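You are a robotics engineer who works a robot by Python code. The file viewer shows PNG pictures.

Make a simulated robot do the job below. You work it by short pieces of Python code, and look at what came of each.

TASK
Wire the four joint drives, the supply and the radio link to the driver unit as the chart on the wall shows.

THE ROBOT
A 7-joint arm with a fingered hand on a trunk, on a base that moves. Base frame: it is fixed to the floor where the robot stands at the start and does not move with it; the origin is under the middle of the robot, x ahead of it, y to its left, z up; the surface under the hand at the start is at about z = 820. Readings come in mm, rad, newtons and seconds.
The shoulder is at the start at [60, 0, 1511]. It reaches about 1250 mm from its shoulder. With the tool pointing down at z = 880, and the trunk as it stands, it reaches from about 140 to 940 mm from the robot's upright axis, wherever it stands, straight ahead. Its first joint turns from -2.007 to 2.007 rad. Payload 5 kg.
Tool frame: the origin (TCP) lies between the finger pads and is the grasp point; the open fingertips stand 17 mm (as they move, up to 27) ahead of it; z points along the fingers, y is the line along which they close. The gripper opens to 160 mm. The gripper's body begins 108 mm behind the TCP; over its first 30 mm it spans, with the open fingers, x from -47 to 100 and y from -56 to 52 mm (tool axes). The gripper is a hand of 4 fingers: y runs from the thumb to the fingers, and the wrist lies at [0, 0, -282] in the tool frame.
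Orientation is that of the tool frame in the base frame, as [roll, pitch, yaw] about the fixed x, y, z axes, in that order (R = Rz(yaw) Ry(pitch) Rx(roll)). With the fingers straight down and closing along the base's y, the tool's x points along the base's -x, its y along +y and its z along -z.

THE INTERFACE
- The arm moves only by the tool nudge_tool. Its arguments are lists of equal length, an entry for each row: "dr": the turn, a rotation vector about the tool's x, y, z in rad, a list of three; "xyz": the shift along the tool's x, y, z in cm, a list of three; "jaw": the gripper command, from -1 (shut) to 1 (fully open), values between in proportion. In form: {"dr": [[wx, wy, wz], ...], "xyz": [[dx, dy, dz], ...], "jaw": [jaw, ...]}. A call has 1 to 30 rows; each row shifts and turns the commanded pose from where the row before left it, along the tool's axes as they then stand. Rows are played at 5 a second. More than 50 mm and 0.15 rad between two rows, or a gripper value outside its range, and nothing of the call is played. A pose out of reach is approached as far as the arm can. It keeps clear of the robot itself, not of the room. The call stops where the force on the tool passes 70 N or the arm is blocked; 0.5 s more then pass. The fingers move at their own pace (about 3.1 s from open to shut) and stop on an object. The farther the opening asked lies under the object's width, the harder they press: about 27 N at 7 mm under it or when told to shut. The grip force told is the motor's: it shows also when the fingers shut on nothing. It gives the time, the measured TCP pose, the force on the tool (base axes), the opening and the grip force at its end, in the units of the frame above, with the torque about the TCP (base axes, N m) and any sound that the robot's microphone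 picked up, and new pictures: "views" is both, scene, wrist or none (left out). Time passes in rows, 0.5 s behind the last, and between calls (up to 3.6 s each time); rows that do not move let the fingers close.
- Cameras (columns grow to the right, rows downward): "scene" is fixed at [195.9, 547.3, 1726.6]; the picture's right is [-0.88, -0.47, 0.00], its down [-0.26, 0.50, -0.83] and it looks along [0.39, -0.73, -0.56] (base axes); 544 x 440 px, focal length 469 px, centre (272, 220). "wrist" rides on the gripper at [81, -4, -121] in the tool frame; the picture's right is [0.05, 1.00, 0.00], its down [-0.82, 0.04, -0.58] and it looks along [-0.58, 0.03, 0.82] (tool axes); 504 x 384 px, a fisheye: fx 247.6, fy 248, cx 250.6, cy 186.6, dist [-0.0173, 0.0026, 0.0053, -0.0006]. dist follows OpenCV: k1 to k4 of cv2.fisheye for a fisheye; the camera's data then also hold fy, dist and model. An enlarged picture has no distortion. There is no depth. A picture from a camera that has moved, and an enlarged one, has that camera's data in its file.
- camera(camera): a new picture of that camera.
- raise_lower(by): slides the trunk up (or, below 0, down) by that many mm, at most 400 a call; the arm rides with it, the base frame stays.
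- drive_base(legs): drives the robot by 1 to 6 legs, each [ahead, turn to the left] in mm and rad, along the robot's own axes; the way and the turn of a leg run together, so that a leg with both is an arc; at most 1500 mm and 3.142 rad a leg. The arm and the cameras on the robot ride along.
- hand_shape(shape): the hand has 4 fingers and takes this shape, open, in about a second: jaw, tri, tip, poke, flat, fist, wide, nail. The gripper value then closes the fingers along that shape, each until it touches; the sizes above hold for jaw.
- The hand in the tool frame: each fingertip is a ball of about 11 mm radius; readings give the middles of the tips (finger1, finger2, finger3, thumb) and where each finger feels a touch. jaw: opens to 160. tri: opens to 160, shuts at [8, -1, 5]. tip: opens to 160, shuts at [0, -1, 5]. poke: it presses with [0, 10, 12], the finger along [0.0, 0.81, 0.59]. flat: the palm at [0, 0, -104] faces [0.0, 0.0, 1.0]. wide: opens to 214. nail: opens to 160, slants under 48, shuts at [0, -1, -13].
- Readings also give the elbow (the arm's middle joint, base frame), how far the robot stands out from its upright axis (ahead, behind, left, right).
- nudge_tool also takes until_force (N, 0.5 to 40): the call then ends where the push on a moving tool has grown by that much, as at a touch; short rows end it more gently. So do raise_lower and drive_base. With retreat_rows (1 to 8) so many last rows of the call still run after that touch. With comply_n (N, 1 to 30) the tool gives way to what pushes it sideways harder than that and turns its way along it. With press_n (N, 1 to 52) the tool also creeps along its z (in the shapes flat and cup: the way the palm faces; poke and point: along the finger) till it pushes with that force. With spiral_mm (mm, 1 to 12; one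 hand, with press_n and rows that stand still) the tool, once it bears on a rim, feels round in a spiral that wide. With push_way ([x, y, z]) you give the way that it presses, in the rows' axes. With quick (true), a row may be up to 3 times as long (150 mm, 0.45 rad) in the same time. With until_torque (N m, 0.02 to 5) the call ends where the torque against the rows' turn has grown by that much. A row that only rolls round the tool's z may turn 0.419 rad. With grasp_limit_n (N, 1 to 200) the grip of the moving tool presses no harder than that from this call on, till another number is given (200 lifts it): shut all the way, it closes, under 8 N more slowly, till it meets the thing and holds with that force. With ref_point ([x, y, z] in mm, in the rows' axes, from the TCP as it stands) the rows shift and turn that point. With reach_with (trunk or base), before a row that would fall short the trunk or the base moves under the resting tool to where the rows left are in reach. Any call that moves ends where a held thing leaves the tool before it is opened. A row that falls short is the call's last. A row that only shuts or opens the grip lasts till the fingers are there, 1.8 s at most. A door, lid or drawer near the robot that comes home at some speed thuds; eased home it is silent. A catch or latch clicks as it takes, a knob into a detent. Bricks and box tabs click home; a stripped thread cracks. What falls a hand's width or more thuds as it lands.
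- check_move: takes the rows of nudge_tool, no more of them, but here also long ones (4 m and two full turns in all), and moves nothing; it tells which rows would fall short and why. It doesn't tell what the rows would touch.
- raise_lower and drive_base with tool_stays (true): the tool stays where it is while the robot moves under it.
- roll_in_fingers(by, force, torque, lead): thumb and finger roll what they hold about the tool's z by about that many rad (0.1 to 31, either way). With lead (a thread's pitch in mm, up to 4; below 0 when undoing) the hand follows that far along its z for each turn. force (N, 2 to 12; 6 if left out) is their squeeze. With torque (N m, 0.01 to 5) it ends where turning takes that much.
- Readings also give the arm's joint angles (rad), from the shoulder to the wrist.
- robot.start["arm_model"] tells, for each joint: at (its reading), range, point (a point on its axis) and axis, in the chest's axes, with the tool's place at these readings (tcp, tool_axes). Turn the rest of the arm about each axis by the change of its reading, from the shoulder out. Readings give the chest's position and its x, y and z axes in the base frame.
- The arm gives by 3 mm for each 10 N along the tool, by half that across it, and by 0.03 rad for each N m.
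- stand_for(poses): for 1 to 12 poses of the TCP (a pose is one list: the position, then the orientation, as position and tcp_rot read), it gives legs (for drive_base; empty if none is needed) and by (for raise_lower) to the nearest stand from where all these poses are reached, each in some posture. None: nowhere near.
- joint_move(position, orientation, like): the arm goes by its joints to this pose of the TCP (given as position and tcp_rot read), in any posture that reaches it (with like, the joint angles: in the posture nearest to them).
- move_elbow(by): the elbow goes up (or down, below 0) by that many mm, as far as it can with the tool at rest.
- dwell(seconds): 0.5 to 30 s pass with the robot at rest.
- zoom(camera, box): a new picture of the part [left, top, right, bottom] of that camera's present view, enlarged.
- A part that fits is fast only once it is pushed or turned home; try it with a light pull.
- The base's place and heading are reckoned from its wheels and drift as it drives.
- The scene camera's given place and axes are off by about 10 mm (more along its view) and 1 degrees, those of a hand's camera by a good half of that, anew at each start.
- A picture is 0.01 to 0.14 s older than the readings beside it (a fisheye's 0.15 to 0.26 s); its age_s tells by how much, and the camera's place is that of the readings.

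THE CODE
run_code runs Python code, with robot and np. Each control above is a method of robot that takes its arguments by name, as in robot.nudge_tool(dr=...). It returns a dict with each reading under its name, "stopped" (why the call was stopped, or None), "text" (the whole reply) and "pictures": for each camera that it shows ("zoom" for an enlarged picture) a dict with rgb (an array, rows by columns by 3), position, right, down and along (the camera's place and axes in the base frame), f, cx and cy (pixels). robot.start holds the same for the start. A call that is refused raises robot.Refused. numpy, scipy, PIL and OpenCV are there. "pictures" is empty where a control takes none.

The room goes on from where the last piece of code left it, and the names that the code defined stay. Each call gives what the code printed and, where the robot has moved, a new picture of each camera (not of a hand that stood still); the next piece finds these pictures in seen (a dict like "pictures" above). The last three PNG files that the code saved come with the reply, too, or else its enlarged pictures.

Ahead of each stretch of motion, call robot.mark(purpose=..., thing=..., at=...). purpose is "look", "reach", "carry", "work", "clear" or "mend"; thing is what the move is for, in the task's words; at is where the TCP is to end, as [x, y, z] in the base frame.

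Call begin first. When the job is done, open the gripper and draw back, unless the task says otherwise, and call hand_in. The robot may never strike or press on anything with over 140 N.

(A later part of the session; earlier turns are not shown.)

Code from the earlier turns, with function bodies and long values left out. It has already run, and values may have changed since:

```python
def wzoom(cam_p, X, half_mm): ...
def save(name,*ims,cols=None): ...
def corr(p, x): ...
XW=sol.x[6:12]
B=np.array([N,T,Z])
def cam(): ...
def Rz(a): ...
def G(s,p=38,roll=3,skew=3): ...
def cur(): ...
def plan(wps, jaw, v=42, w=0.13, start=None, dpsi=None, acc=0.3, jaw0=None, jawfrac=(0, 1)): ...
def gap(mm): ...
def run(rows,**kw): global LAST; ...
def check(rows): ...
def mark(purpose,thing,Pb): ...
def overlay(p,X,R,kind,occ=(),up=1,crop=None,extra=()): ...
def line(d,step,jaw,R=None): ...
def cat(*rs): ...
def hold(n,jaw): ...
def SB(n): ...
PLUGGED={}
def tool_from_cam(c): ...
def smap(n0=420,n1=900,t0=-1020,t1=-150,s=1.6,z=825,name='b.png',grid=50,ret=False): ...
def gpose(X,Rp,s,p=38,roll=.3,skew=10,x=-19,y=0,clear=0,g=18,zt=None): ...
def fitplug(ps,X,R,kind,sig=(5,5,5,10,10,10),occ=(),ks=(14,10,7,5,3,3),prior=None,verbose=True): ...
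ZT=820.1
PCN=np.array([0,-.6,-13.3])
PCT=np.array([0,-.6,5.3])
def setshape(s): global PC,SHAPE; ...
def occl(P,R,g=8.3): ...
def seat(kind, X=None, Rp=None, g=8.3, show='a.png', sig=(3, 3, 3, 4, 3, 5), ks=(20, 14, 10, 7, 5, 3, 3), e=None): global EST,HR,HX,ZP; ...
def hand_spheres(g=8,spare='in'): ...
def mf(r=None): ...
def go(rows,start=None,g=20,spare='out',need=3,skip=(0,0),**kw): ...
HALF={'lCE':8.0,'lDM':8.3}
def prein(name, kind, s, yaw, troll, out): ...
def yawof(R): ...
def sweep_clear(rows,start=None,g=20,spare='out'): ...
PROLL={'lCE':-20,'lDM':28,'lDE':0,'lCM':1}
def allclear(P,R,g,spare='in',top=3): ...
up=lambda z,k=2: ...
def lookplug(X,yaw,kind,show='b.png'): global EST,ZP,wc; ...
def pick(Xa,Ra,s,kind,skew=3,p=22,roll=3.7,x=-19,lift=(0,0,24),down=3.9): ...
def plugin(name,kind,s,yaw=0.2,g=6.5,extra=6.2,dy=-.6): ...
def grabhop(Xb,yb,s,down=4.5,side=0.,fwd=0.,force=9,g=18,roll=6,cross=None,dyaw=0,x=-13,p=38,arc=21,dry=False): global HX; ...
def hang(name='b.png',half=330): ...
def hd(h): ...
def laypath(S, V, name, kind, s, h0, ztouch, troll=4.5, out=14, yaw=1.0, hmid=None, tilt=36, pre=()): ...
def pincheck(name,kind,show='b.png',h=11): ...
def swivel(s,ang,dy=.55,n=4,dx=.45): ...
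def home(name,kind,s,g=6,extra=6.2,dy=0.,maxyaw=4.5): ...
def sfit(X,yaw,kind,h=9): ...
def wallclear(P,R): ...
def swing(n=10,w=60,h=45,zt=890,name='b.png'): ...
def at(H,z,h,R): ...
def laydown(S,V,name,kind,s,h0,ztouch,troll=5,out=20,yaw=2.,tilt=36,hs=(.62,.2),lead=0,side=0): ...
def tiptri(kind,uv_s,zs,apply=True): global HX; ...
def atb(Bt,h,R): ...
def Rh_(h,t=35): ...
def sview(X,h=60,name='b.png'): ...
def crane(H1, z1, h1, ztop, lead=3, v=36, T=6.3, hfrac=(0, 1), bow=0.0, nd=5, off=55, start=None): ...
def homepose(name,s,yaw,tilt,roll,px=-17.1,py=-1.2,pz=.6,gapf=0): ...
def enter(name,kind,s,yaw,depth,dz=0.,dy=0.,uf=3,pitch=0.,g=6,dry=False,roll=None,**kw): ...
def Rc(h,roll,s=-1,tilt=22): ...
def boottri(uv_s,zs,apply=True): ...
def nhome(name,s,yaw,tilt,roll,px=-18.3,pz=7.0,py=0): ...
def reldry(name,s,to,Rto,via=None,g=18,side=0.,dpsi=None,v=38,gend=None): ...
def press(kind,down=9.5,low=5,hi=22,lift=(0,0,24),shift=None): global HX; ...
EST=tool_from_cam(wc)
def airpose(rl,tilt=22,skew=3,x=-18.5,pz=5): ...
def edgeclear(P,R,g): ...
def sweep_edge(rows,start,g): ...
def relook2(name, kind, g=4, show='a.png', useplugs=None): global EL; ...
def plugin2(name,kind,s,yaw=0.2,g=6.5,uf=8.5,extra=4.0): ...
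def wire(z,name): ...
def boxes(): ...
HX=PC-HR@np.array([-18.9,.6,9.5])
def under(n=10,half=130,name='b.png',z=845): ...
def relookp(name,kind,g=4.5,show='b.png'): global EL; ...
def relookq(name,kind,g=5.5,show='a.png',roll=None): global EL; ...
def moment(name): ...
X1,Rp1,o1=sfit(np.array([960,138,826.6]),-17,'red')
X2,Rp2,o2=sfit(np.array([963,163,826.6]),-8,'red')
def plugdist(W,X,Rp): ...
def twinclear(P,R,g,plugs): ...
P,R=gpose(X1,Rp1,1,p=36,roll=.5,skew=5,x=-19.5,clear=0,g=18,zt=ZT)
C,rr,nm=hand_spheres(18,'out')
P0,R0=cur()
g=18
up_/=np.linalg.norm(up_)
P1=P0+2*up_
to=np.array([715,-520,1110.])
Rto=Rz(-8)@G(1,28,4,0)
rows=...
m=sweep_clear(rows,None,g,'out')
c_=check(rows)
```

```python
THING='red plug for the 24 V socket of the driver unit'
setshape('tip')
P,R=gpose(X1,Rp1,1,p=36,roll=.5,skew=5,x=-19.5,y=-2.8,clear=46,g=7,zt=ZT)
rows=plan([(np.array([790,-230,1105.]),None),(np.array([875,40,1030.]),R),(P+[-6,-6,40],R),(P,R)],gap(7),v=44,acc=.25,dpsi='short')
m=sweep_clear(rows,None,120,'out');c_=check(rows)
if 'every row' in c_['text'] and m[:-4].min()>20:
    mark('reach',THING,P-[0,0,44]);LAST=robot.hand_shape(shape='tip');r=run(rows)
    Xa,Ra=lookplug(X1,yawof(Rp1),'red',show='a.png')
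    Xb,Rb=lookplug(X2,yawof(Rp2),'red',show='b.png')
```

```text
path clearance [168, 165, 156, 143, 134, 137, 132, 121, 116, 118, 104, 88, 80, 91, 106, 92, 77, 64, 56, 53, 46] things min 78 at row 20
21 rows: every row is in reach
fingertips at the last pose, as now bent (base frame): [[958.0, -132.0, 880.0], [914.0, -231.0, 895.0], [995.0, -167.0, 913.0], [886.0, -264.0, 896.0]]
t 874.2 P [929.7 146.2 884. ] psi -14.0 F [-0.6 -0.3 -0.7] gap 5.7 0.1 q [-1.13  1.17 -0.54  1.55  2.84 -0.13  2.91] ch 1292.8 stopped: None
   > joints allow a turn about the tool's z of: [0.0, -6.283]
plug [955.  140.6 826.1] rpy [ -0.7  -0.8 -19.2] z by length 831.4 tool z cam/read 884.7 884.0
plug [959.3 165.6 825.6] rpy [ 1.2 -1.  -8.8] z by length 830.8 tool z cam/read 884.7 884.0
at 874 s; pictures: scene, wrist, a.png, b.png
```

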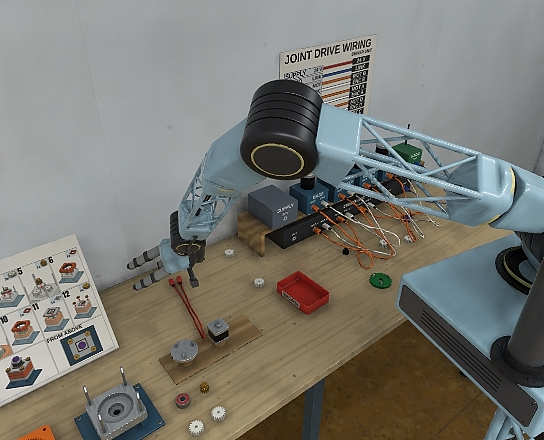

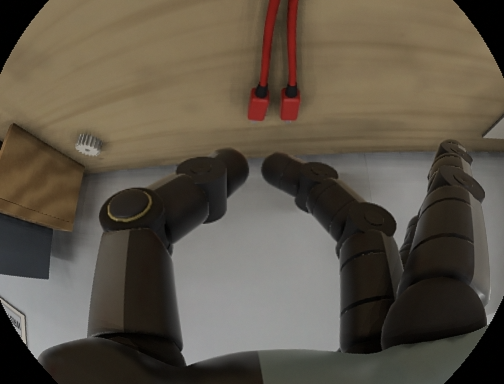

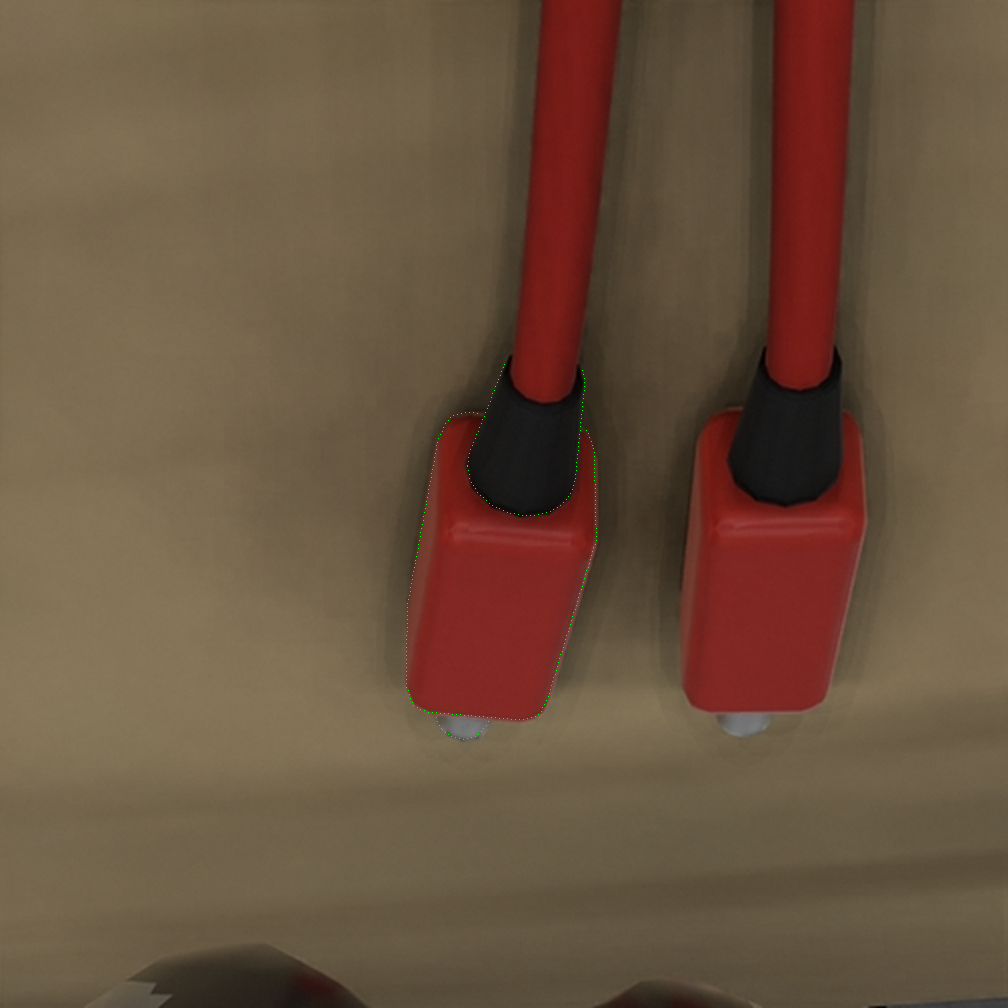

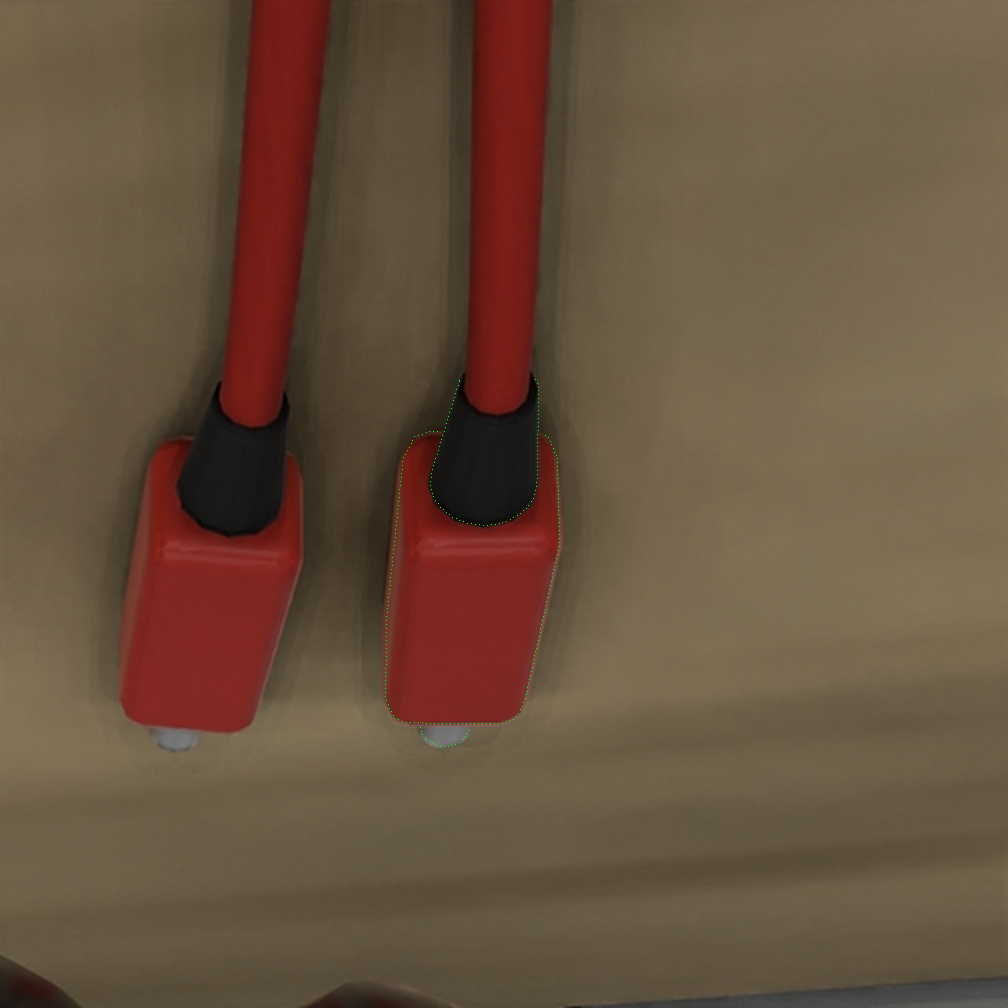

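```python
Xa=np.array([954.,140.9,826.6]);Ra=Rz(-19.);Xb=np.array([957.7,165.7,826.6]);Rb=Rz(-8.8)
P,R=gpose(Xa,Ra,1,p=36,roll=.5,skew=5,x=-19.5,y=-2.0,clear=7,g=6,zt=ZT);print(P,twinclear(P,R,6,dict(R1=(Xa,Ra),R2=(Xb,Rb))))
P0,R0=EST;rows=plan([(P+[0,0,16],R),(P,R)],gap(7),start=(P0,R0),v=18)
r=go(rows,start=EST,g=7,need=0,until_force=4)
X,Rp=seat('red',Xa,Ra,g=6,sig=(3,3,.5,2,1,3));print(LAST['fingertips'],twinclear(*EST,6,dict(R1=(X,Rp),R2=(Xb+X-Xa,Rb))))
zs=sview([940,152,826],12,'b.png')
```

```text
[932.  146.7 847.9] f2/R2 1.6, f2/R1 2.3, f2nail/R1 2.7, th/R1 3.4, f2nail/R2 3.9
path clearance [41, 32, 20, 12, 8] things min 75 at row 3
t 876.2 P [931.3 146.9 849. ] psi -14.2 F [-0.5  0.2  1.2] gap 6.1 0.0 q [-1.12  1.23 -0.53  1.52  2.85 -0.11  2.92] ch 1292.9 stopped: None
   > touch: [-, [6.6, 16.2, 15.6], -, -]
   > joints allow a turn about the tool's z of: [0.0, -6.283]
plug [952.  141.5 826.3] rpy [ -0.9  -0.4 -18.8] | pinch in plug axes [-18.7  -1.9  18.3] tool y in plug axes (skew,roll) 5.0 1.5 tilt 35.3 | tool [930.7 147.4 848.8]
[[30.0, 122.1, -12.9], [-0.7, 13.4, 6.2], [-30.2, 124.8, -14.7], [0.0, -16.1, 3.8]] f2/R2 2.7, f2nail/R1 3.1, f2/R1 3.7, f2nail/R2 3.7, th/R1 4.1
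at 876 s; pictures: scene, wrist, a.png, b.png
```

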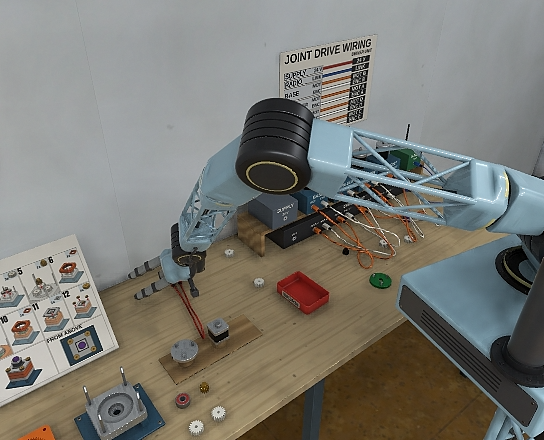

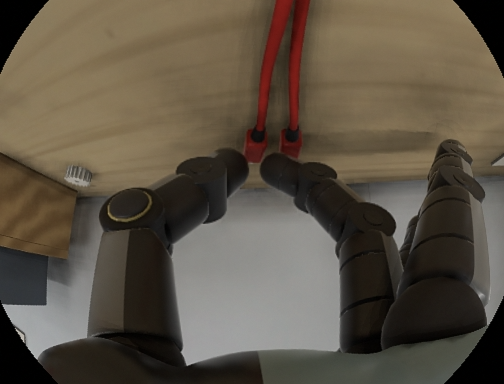

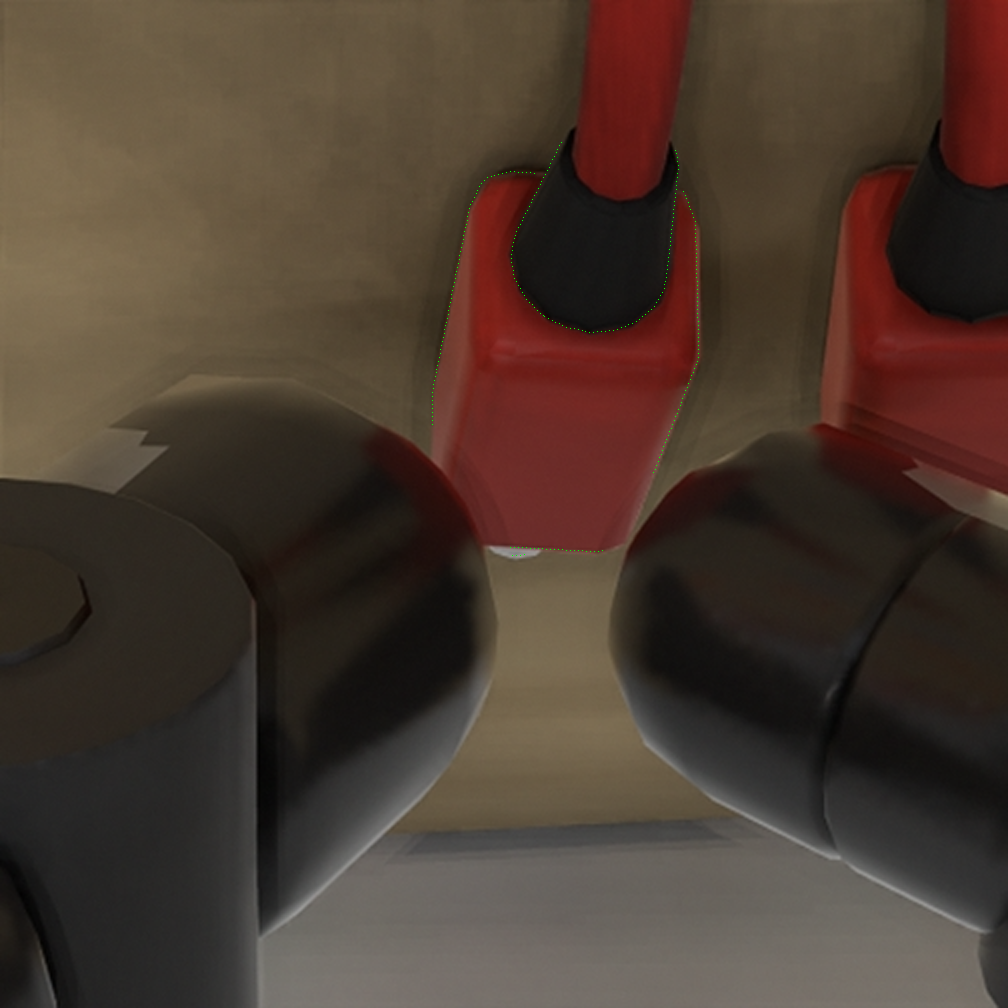

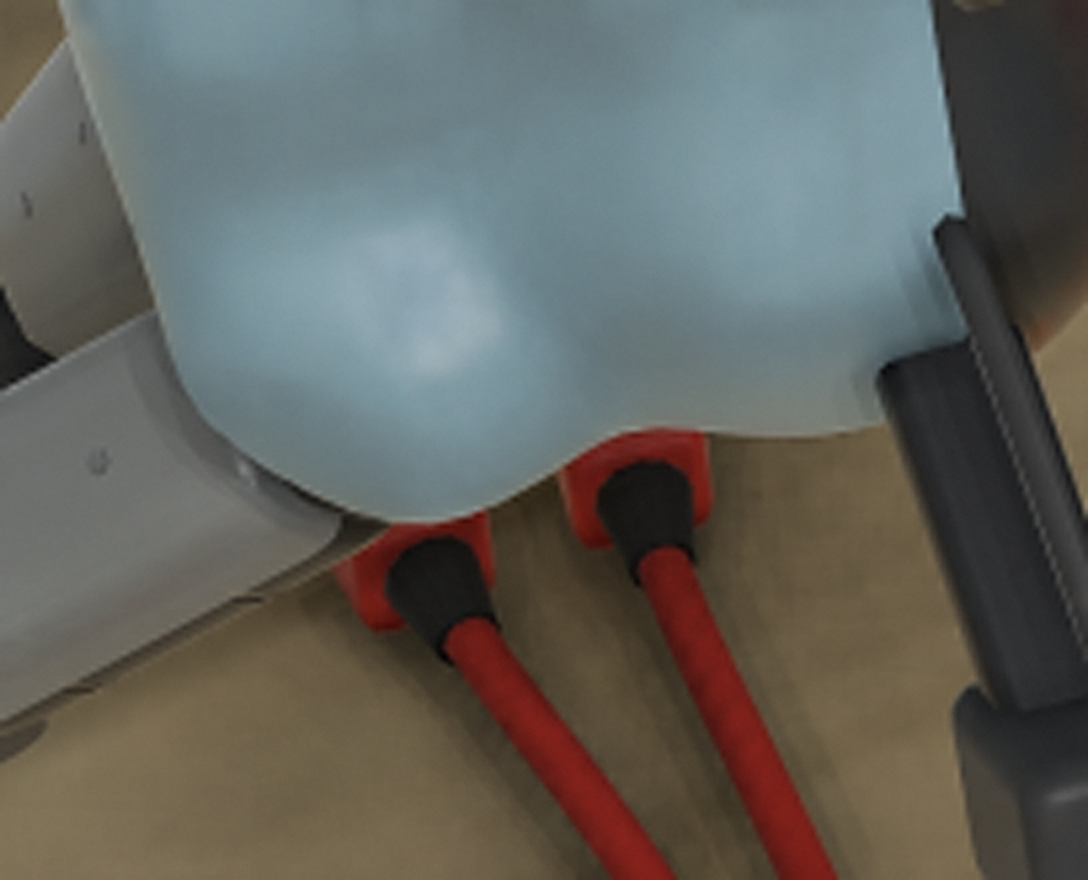

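```python
P0,R0=cur();rows=line(2*Ra[:,1],.45,0,R0);rows['jaw']=[gap(x) for x in(14,23,32,41,50)]
r=run(cat(rows,hold(1,gap(50))));mf()
w=cam();wc=corr(w,XW);EST=tool_from_cam(wc);zz=corr(wzoom(wc,B.T@np.array([938,165,828.]),50),XW);save('a.png',up(zz));zs=sview([935,165,826],14,'b.png');print(LAST['fingertips'])
```

```text
t 878.8 P [932.3 149.7 846.3] psi -14.1 F [-0.4 -0.8 -0.4] gap 49.1 0.1 q [-1.12  1.23 -0.53  1.51  2.85 -0.12  2.92] ch 1292.8 stopped: None
   > touch: [-, [6.3, 40.9, 13.7], -, -]
   > joints allow a turn about the tool's z of: [0.0, -6.283]
   mean F (bench) [-0.4 -0.8 -0.4]
[[30.0, 122.1, -12.9], [0.8, 35.2, 5.7], [-30.2, 124.8, -14.7], [-0.1, -37.3, 3.6]]
at 879 s; pictures: scene, wrist, a.png, b.png
```

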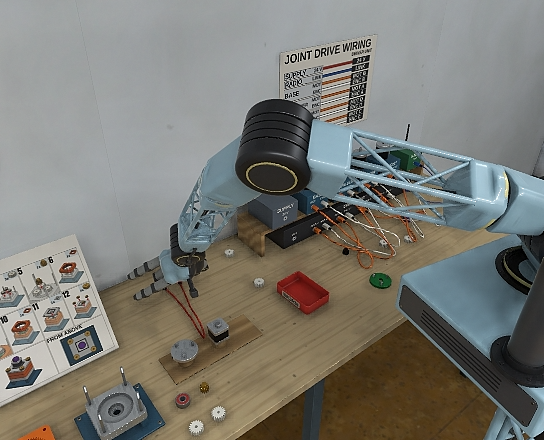

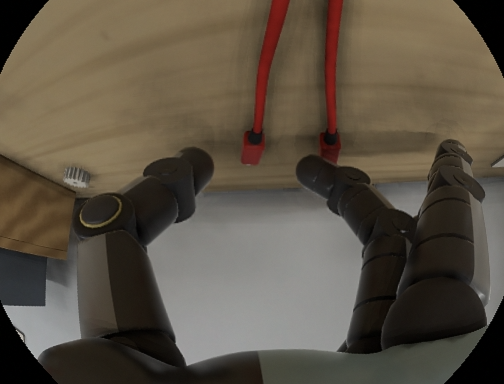

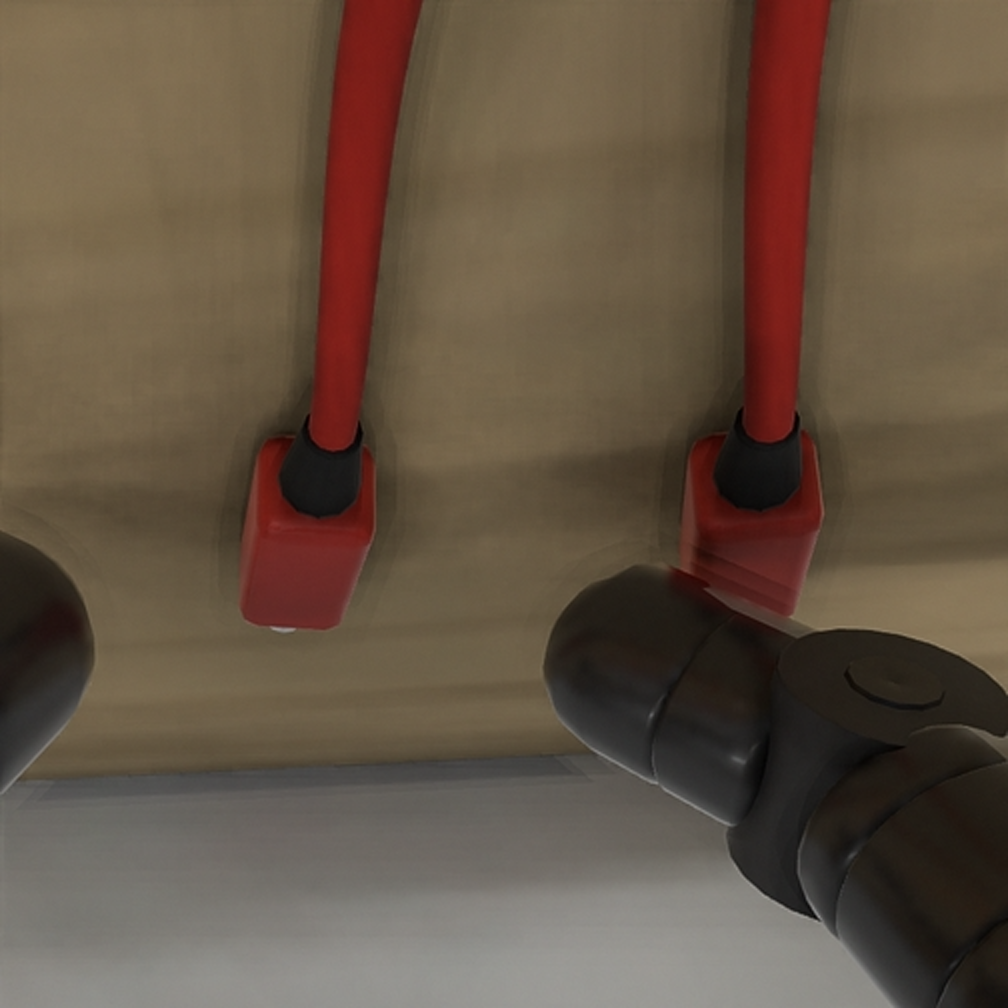

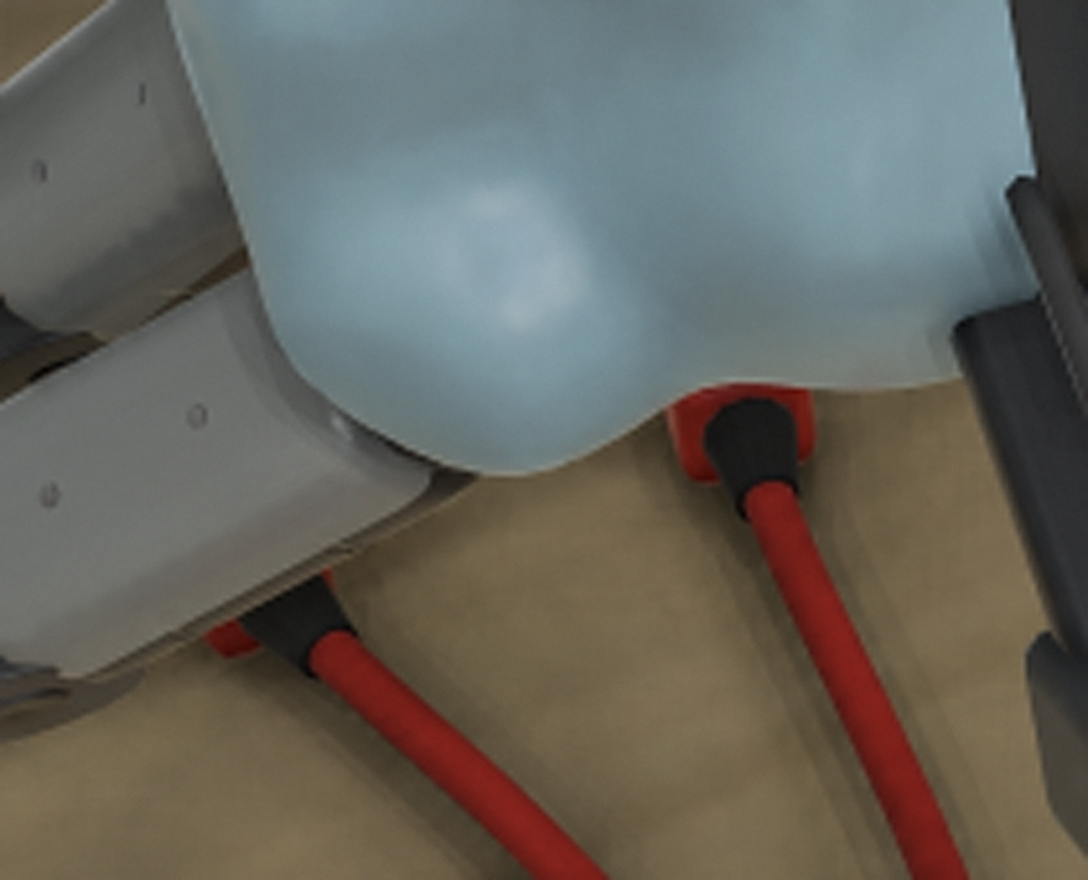

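```python
oc=occl(*EST,49)
Xa,Ra=fitplug([zz],np.array([952.4,141.3,826.6]),Rz(-18.8),'red',sig=(3,3,.2,1,.5,3),occ=oc,ks=(14,10,7,5,3,3))
Xa=np.r_[Xa[:2],826.6];Ra=Rz(yawof(Ra))
P,R=gpose(Xa,Ra,1,p=36,roll=.5,skew=5,x=-19.5,clear=2.5,g=18,zt=ZT);P0,R0=EST;print(P-P0)
rows=plan([(P,R)],gap(18),start=(P0,R0),v=1.2,acc=1);print(len(rows['dr']));rows=cat(rows,hold(max(0,4-len(rows['dr'])),gap(18)))
r=run(rows);mf()
X,Rp=seat('red',Xa,Ra,g=18,sig=(4,4,.5,3,2,4))
w=cam();wc=corr(w,XW);zz=corr(wzoom(wc,B.T@np.array([945,190,828.]),32),XW)
Xb,Rb=fitplug([zz],np.array([960,193,826.6]),Rz(0),'red',sig=(6,6,.2,2,.5,8),occ=occl(*EST,18),ks=(40,28,20,14,10,7,5,3,3));save('b.png',overlay(zz,Xb,Rb,'red',occl(*EST,18),up=2))
```

```text
plug [948.4 143.3 826.3] rpy [  0.3   0.4 -18.4] rms 0.30 sd [0.42 0.12 0.19 0.86 0.36 0.37]
[-5.8  1.3 -1.3]
6
t 880.4 P [926.7 151.7 846.2] psi -13.4 F [-0.4 -0.4 -1.1] gap 17.3 0.2 q [-1.14  1.24 -0.55  1.52  2.85 -0.1   2.93] ch 1292.8 stopped: None
   > joints allow a turn about the tool's z of: [0.0, -6.283]
   mean F (bench) [-0.4 -0.4 -1.1]
plug [951.9 142.  826.1] rpy [ -0.8  -0.1 -18.7] | pinch in plug axes [-23.4  -0.9  14.9] tool y in plug axes (skew,roll) 5.4 1.1 tilt 36.0 | tool [926.6 150.1 845.3]
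plug [958.9 195.4 826.5] rpy [ 0.4 -0.1  0.2] rms 0.22 sd [0.42 0.07 0.18 0.92 0.43 0.23]
at 880 s; pictures: scene, wrist, a.png, b.png
```

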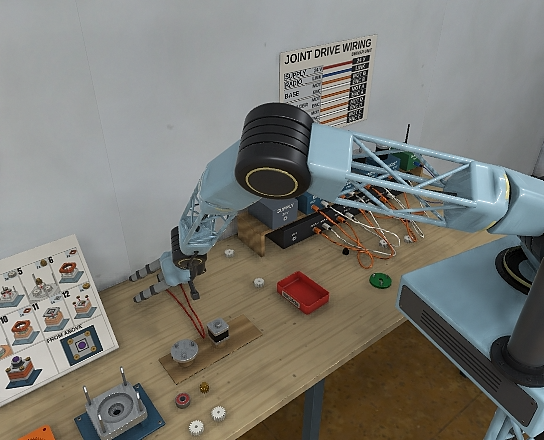

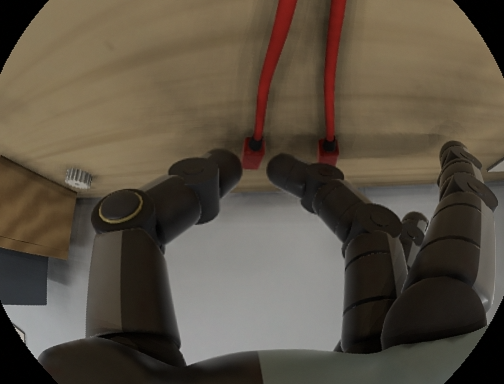

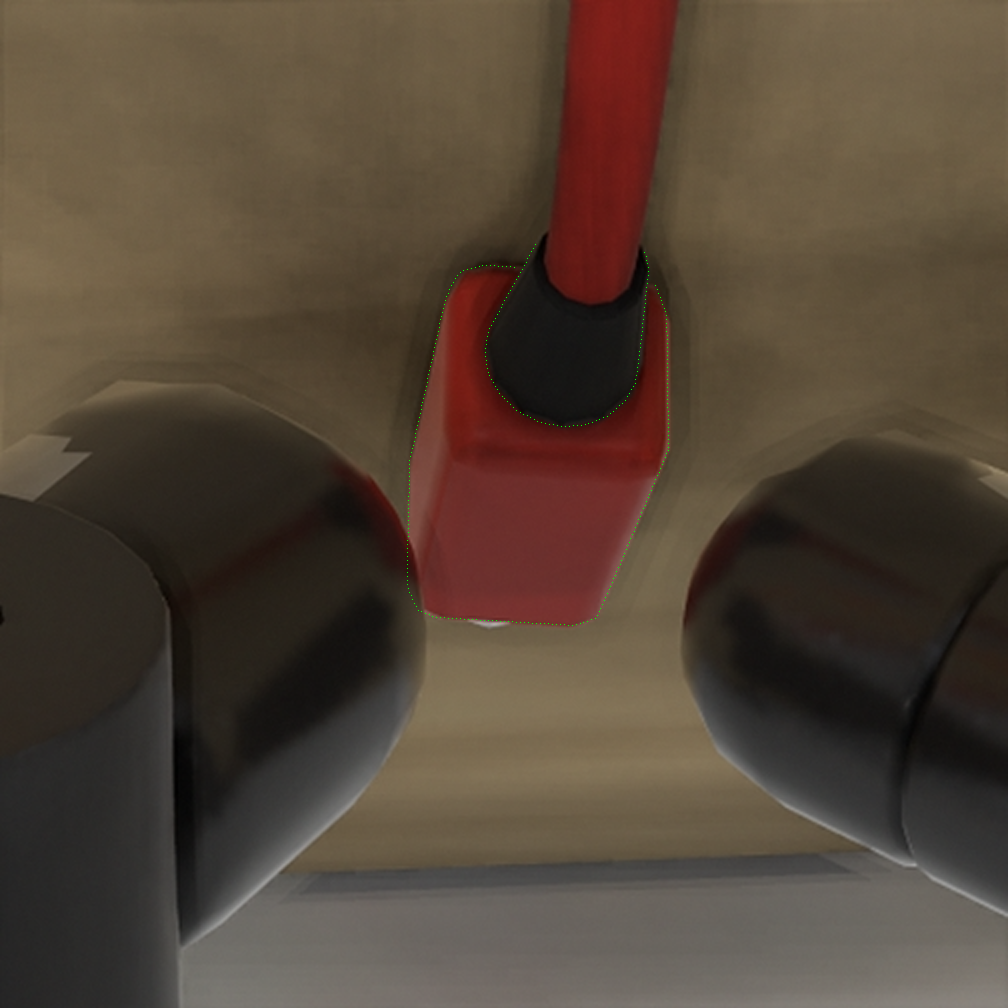

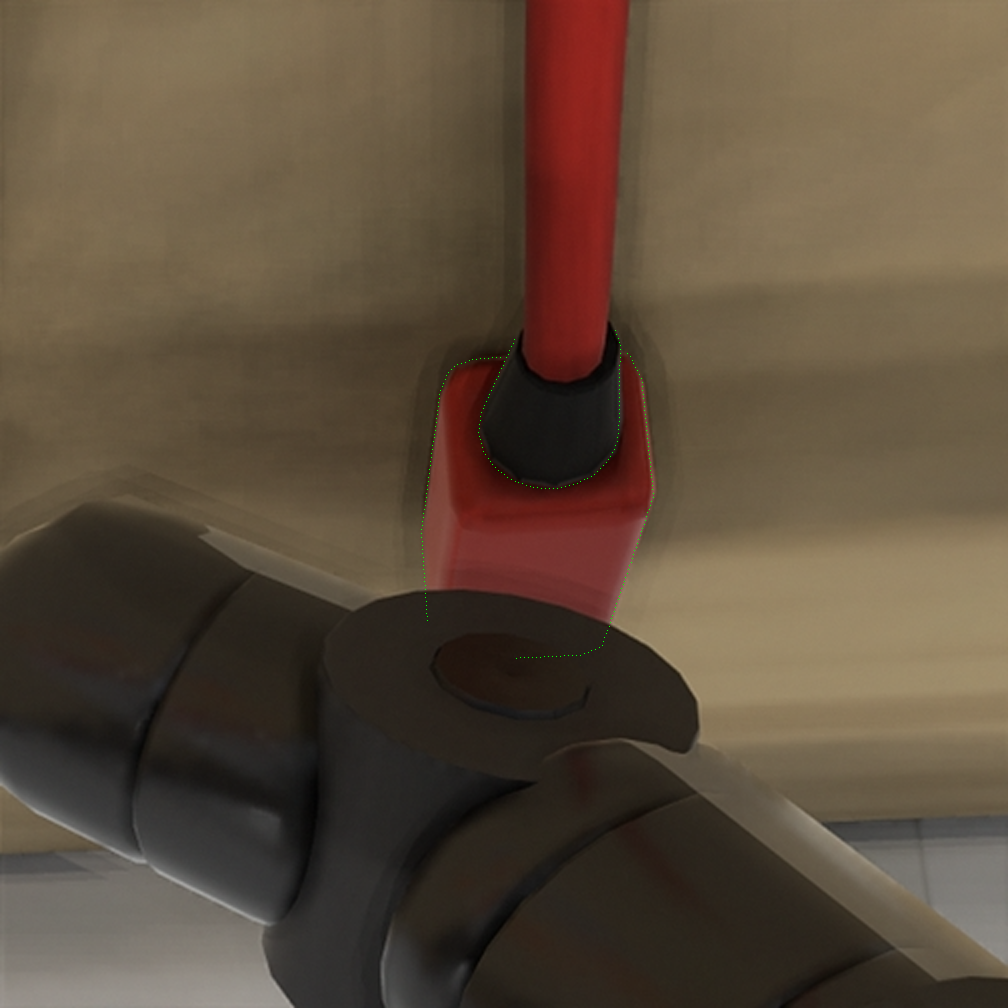

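```python
P0,R0=EST
# reach test of the same rows first
_run=run
def _chk(rows,**kw):
    print(robot.check_move(**rows)['text'][:160]);raise StopIteration
run=_chk;hx_=HX.copy()
try: grabhop(Xb,yawof(Rb),1,down=7.0,side=.4,fwd=3.9,roll=6,p=36,cross=2)
except StopIteration: pass
run=_run;HX=hx_
```

```text
path clearance [3, 2, 0, -2, -2, -2, 4, 13, 19, 19, 17, 13, 13] things min 53 at row 11
pinch x -19.513164484097118 | at pedestal sparenail/table 9.6, thnail/table 11.1, spare/table 12.2
every row is in reach
fingertips at the last pose, as now bent (base frame): [[956.0, -83.0, 864.0], [950.0, -194.0, 853.0], [1000.0, -106.0, 898.0], [934.0, -2
at 880 s; pictures: scene, wrist
```

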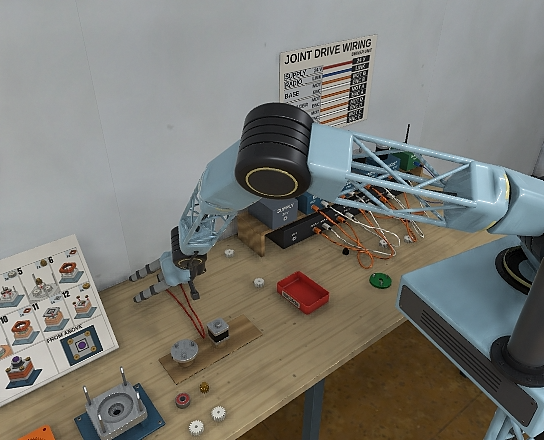

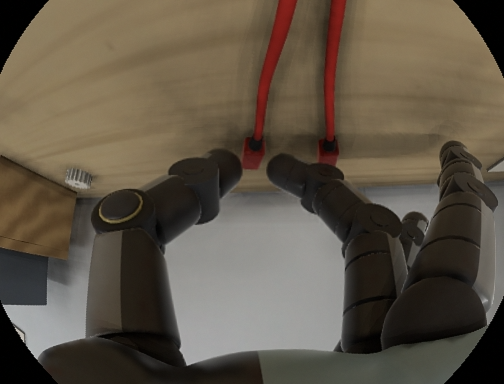

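```python
mark('reach',THING,P0+[3.7,-1,-7])
r=grabhop(Xb,yawof(Rb),1,down=7.0,side=.4,fwd=3.9,roll=6,p=36,cross=2)
X,Rp=seat('red',g=8,sig=(3,3,2,5,4,6),ks=(30,20,14,10,7,5,3,3))
w=cam();wc=corr(w,XW);zz=corr(wzoom(wc,B.T@np.array([935,195,835.]),36),XW);im=overlay(zz,Xb,Rb,'red',occl(*EST,8),up=2);save('b.png',im)
```

```text
path clearance [3, 2, 0, -2, -2, -2, 4, 13, 19, 19, 17, 13, 13] things min 53 at row 11
pinch x -19.513164484097118 | at pedestal sparenail/table 9.6, thnail/table 11.1, spare/table 12.2
t 884.0 P [943.  195.1 855.6] psi -0.2 F [0.6 0.3 0.9] gap 6.9 3.8 q [-1.02  1.18 -0.42  1.53  2.7   0.11  2.8 ] ch 1292.8 stopped: None
   > touch: [-, [2.7, 6.3, 7.1], -, [2.2, -6.7, 8.2]]
   > joints allow a turn about the tool's z of: [0.349, -4.014]
   wedge: f2 x 19 z 2 deg (r 8.1) | th x 10 z 21 deg (r 11.7)
plug [968.3 196.4 841. ] rpy [ 4.5  0.  -1.9] | pinch in plug axes [-20.7  -1.4   9.7] tool y in plug axes (skew,roll) 3.8 1.5 tilt 35.9 | tool [944.4 195.  854.9]
at 884 s; pictures: scene, wrist, a.png, b.png
```

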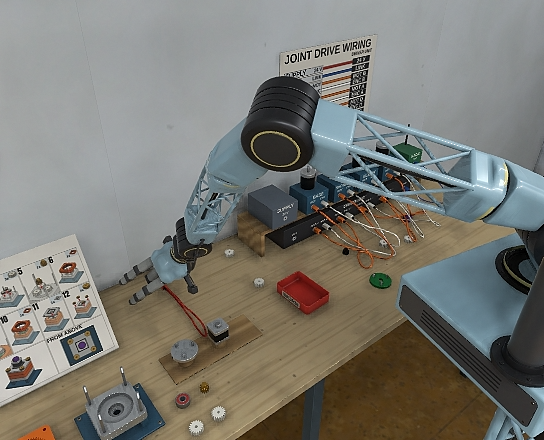

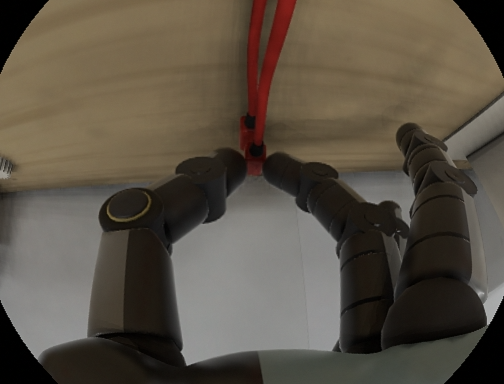

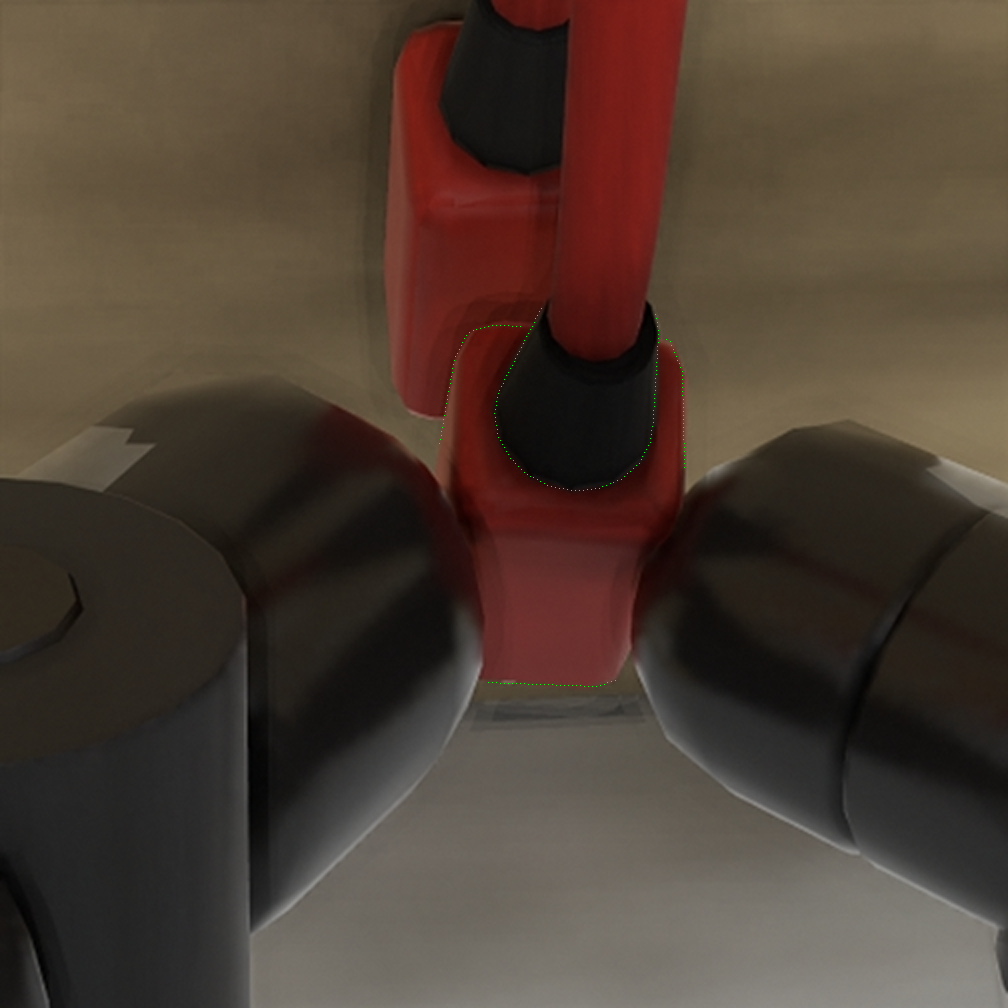

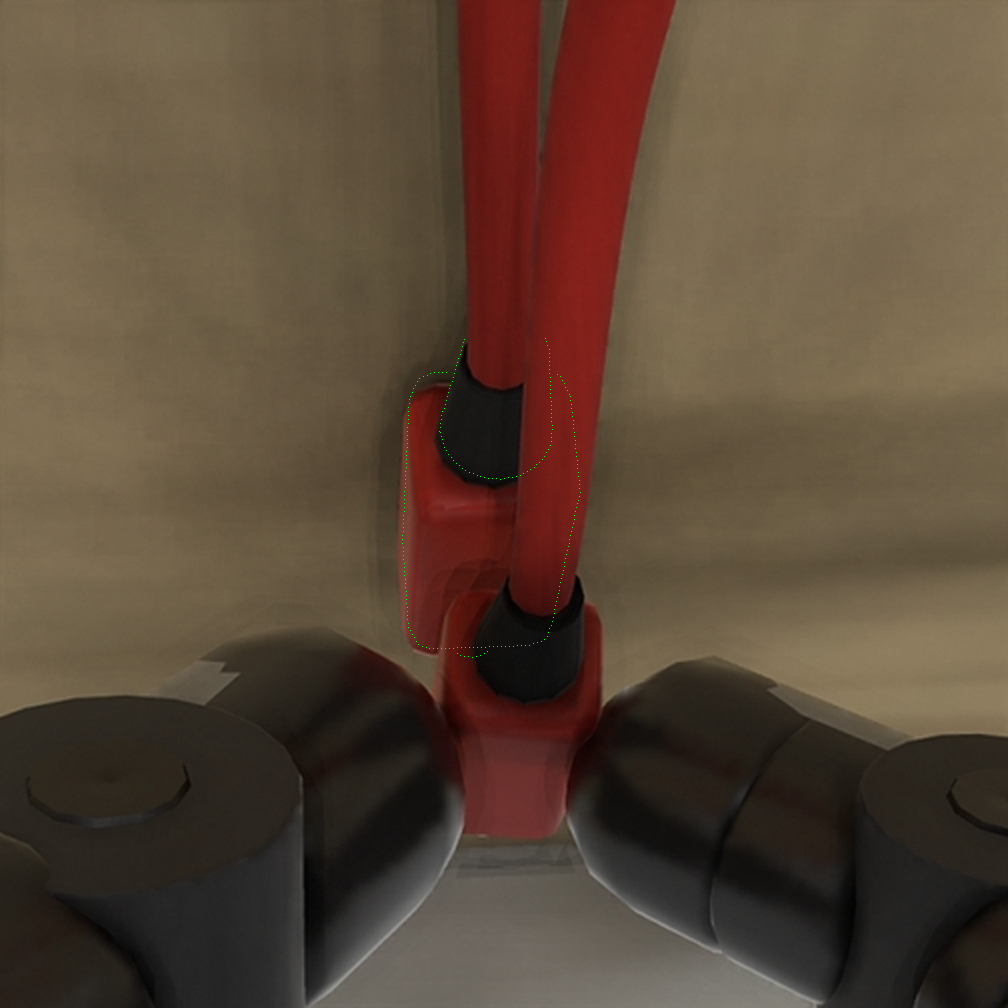

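```python
mark('work',THING+' (deepen the pinch)',EST[0]+[0,-1.6,-10.4])
X,Rp=press('red',down=10.4,shift=(0,-1.6),hi=27)
```

```text
t 885.7 P [942.7 193.5 844.2] psi -0.2 F [-0.1 -0.3  1.2] gap 7.8 3.3 q [-1.02  1.2  -0.43  1.53  2.71  0.12  2.8 ] ch 1292.8 stopped: None
   > touch: [-, [0.1, 6.7, 5.4], -, [0.0, -6.2, 5.8]]
   > joints allow a turn about the tool's z of: [0.349, -3.665]
   wedge: f2 x 2 z -8 deg (r 6.9) | th x 1 z 12 deg (r 10.4)
t 887.1 P [941.8 192.  868.7] psi -0.2 F [ 0.8 -0.2 -0.6] gap 7.8 11.9 q [-1.02  1.15 -0.41  1.55  2.7   0.1   2.79] ch 1292.8 stopped: None
   > touch: [-, [0.3, 6.2, 5.5], -, [-0.2, -7.1, 3.4]]
   > joints allow a turn about the tool's z of: [0.349, -4.189]
   wedge: f2 x 5 z 6 deg (r 6.3) | th x -4 z 4 deg (r 7.9)
[[29.7, 95.6, 3.5], [-0.2, 12.4, 4.8], [-29.9, 94.6, 4.5], [0.3, -15.0, 2.9]]
plug [966.  193.1 863. ] rpy [ 1.3 -0.3 -1.7] | pinch in plug axes [-20.2  -1.3   1.4] tool y in plug axes (skew,roll) 3.6 4.8 tilt 35.6 | tool [942.6 192.4 868.6]
at 887 s; pictures: scene, wrist, a.png
```

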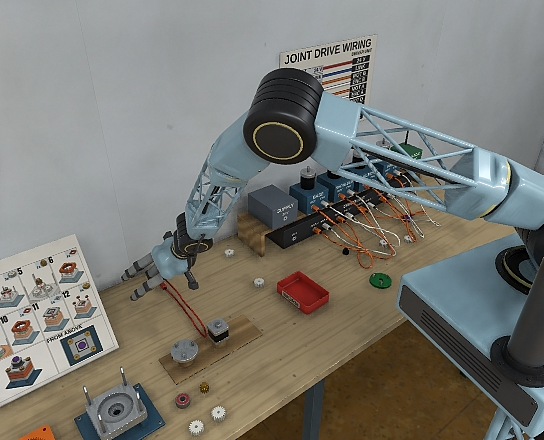

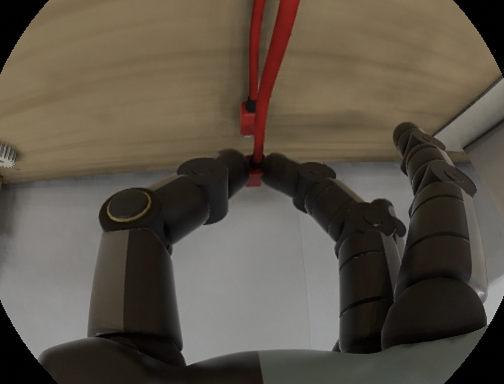

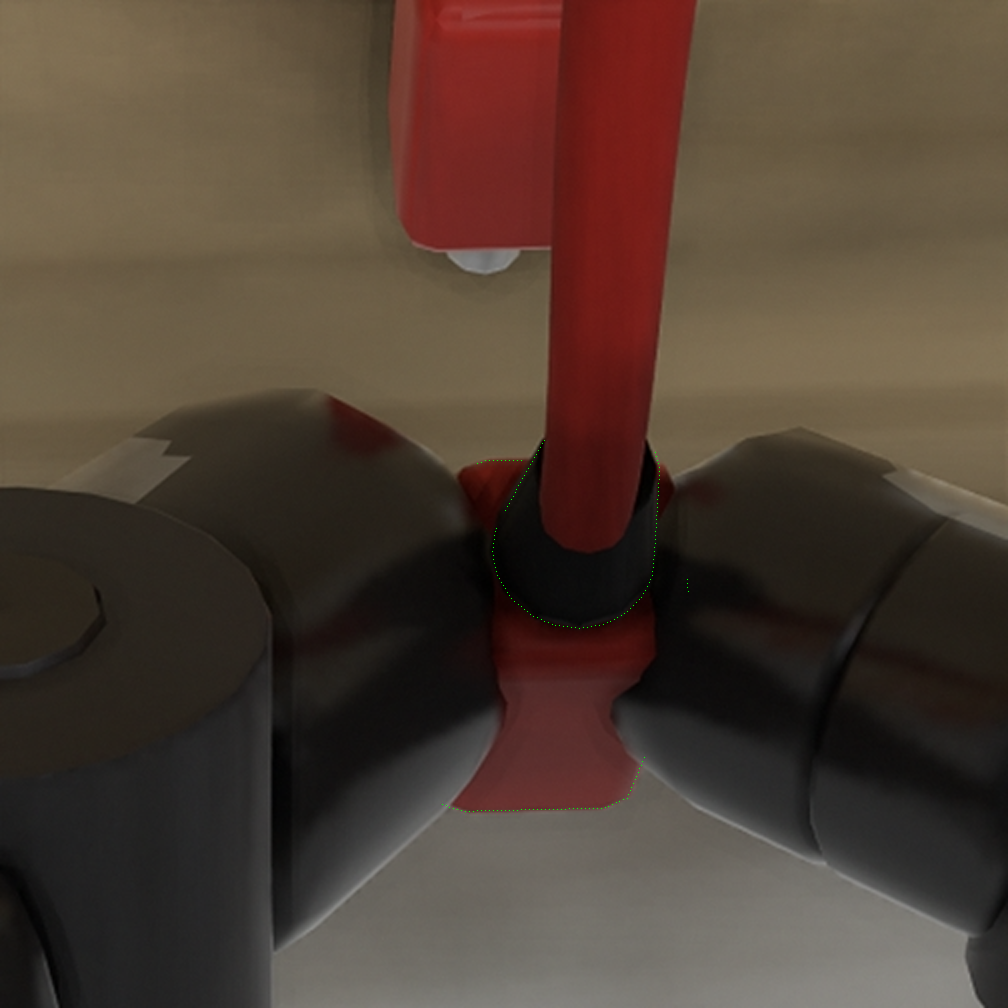

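```python
for yw in(0,1,2):
  for tr in(4,5,6,7):
    Pt,Rt=prein('lV','red',1,yw,tr,-9.3);print(yw,tr,allclear(Pt,Rt,7,'in',top=4))
P0,R0=cur();Pt,Rt=prein('lV','red',1,.5,6,17)
wp=[(P0+[-8,-8,70],None),(np.array([915,140,1040.]),None),(np.array([868,30,1120.]),Rt),(np.array([822,-110,1105.]),None),(np.array([806,-205,1005.]),None),(np.array([808,-236,905.]),Rt),(Pt+[-6,0,12],Rt),(Pt,Rt)]
rows=plan(wp,-1,v=30,w=.1,acc=.25,dpsi='short');m=sweep_clear(rows,None,7,'in');c_=check(rows);print(Pt)
```

```text
0 4 sparenail/table 3.2, thnail/driver 5.0, spare/table 6.1, th/driver 7.3
0 5 sparenail/table 4.9, thnail/driver 5.0, th/driver 7.3, spare/table 7.7
0 6 thnail/driver 5.0, sparenail/table 6.7, th/driver 7.3, f2nail/driver 7.9
0 7 thnail/driver 5.0, th/driver 7.3, thnail/table 7.9, f2nail/driver 7.9
1 4 sparenail/table 3.2, thnail/driver 4.6, spare/table 6.1, th/driver 7.0
1 5 thnail/driver 4.6, sparenail/table 4.9, th/driver 7.0, spare/table 7.7
1 6 thnail/driver 4.7, sparenail/table 6.7, th/driver 7.0, f2nail/driver 8.2
1 7 thnail/driver 4.7, th/driver 7.0, thnail/table 7.9, f2nail/driver 8.2
2 4 sparenail/table 3.2, thnail/driver 4.3, spare/table 6.1, th/driver 6.7
2 5 thnail/driver 4.3, sparenail/table 4.9, th/driver 6.7, spare/table 7.7
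2 6 thnail/driver 4.3, th/driver 6.7, sparenail/table 6.7, thnail/table 8.2
2 7 thnail/driver 4.3, th/driver 6.7, thnail/table 7.9, f2nail/driver 8.4
path clearance [33, 47, 64, 68, 73, 78, 83, 90, 98, 107, 116, 126, 137, 147, 155, 137, 122, 111, 100, 87, 71, 57, 50, 47, 41, 37, 34, 27, 13, 7] things min 30 at row 28
30 rows: every row is in reach
fingertips at the last pose, as now bent (base frame): [[667.0, -462.0, 840.0], [661.0, -550.0, 848.0], [712.0, -483.0, 875.0], [651.0, -575.0, 847.0]]
[ 824.7 -241.6  850. ]
at 887 s; pictures: scene, wrist
```

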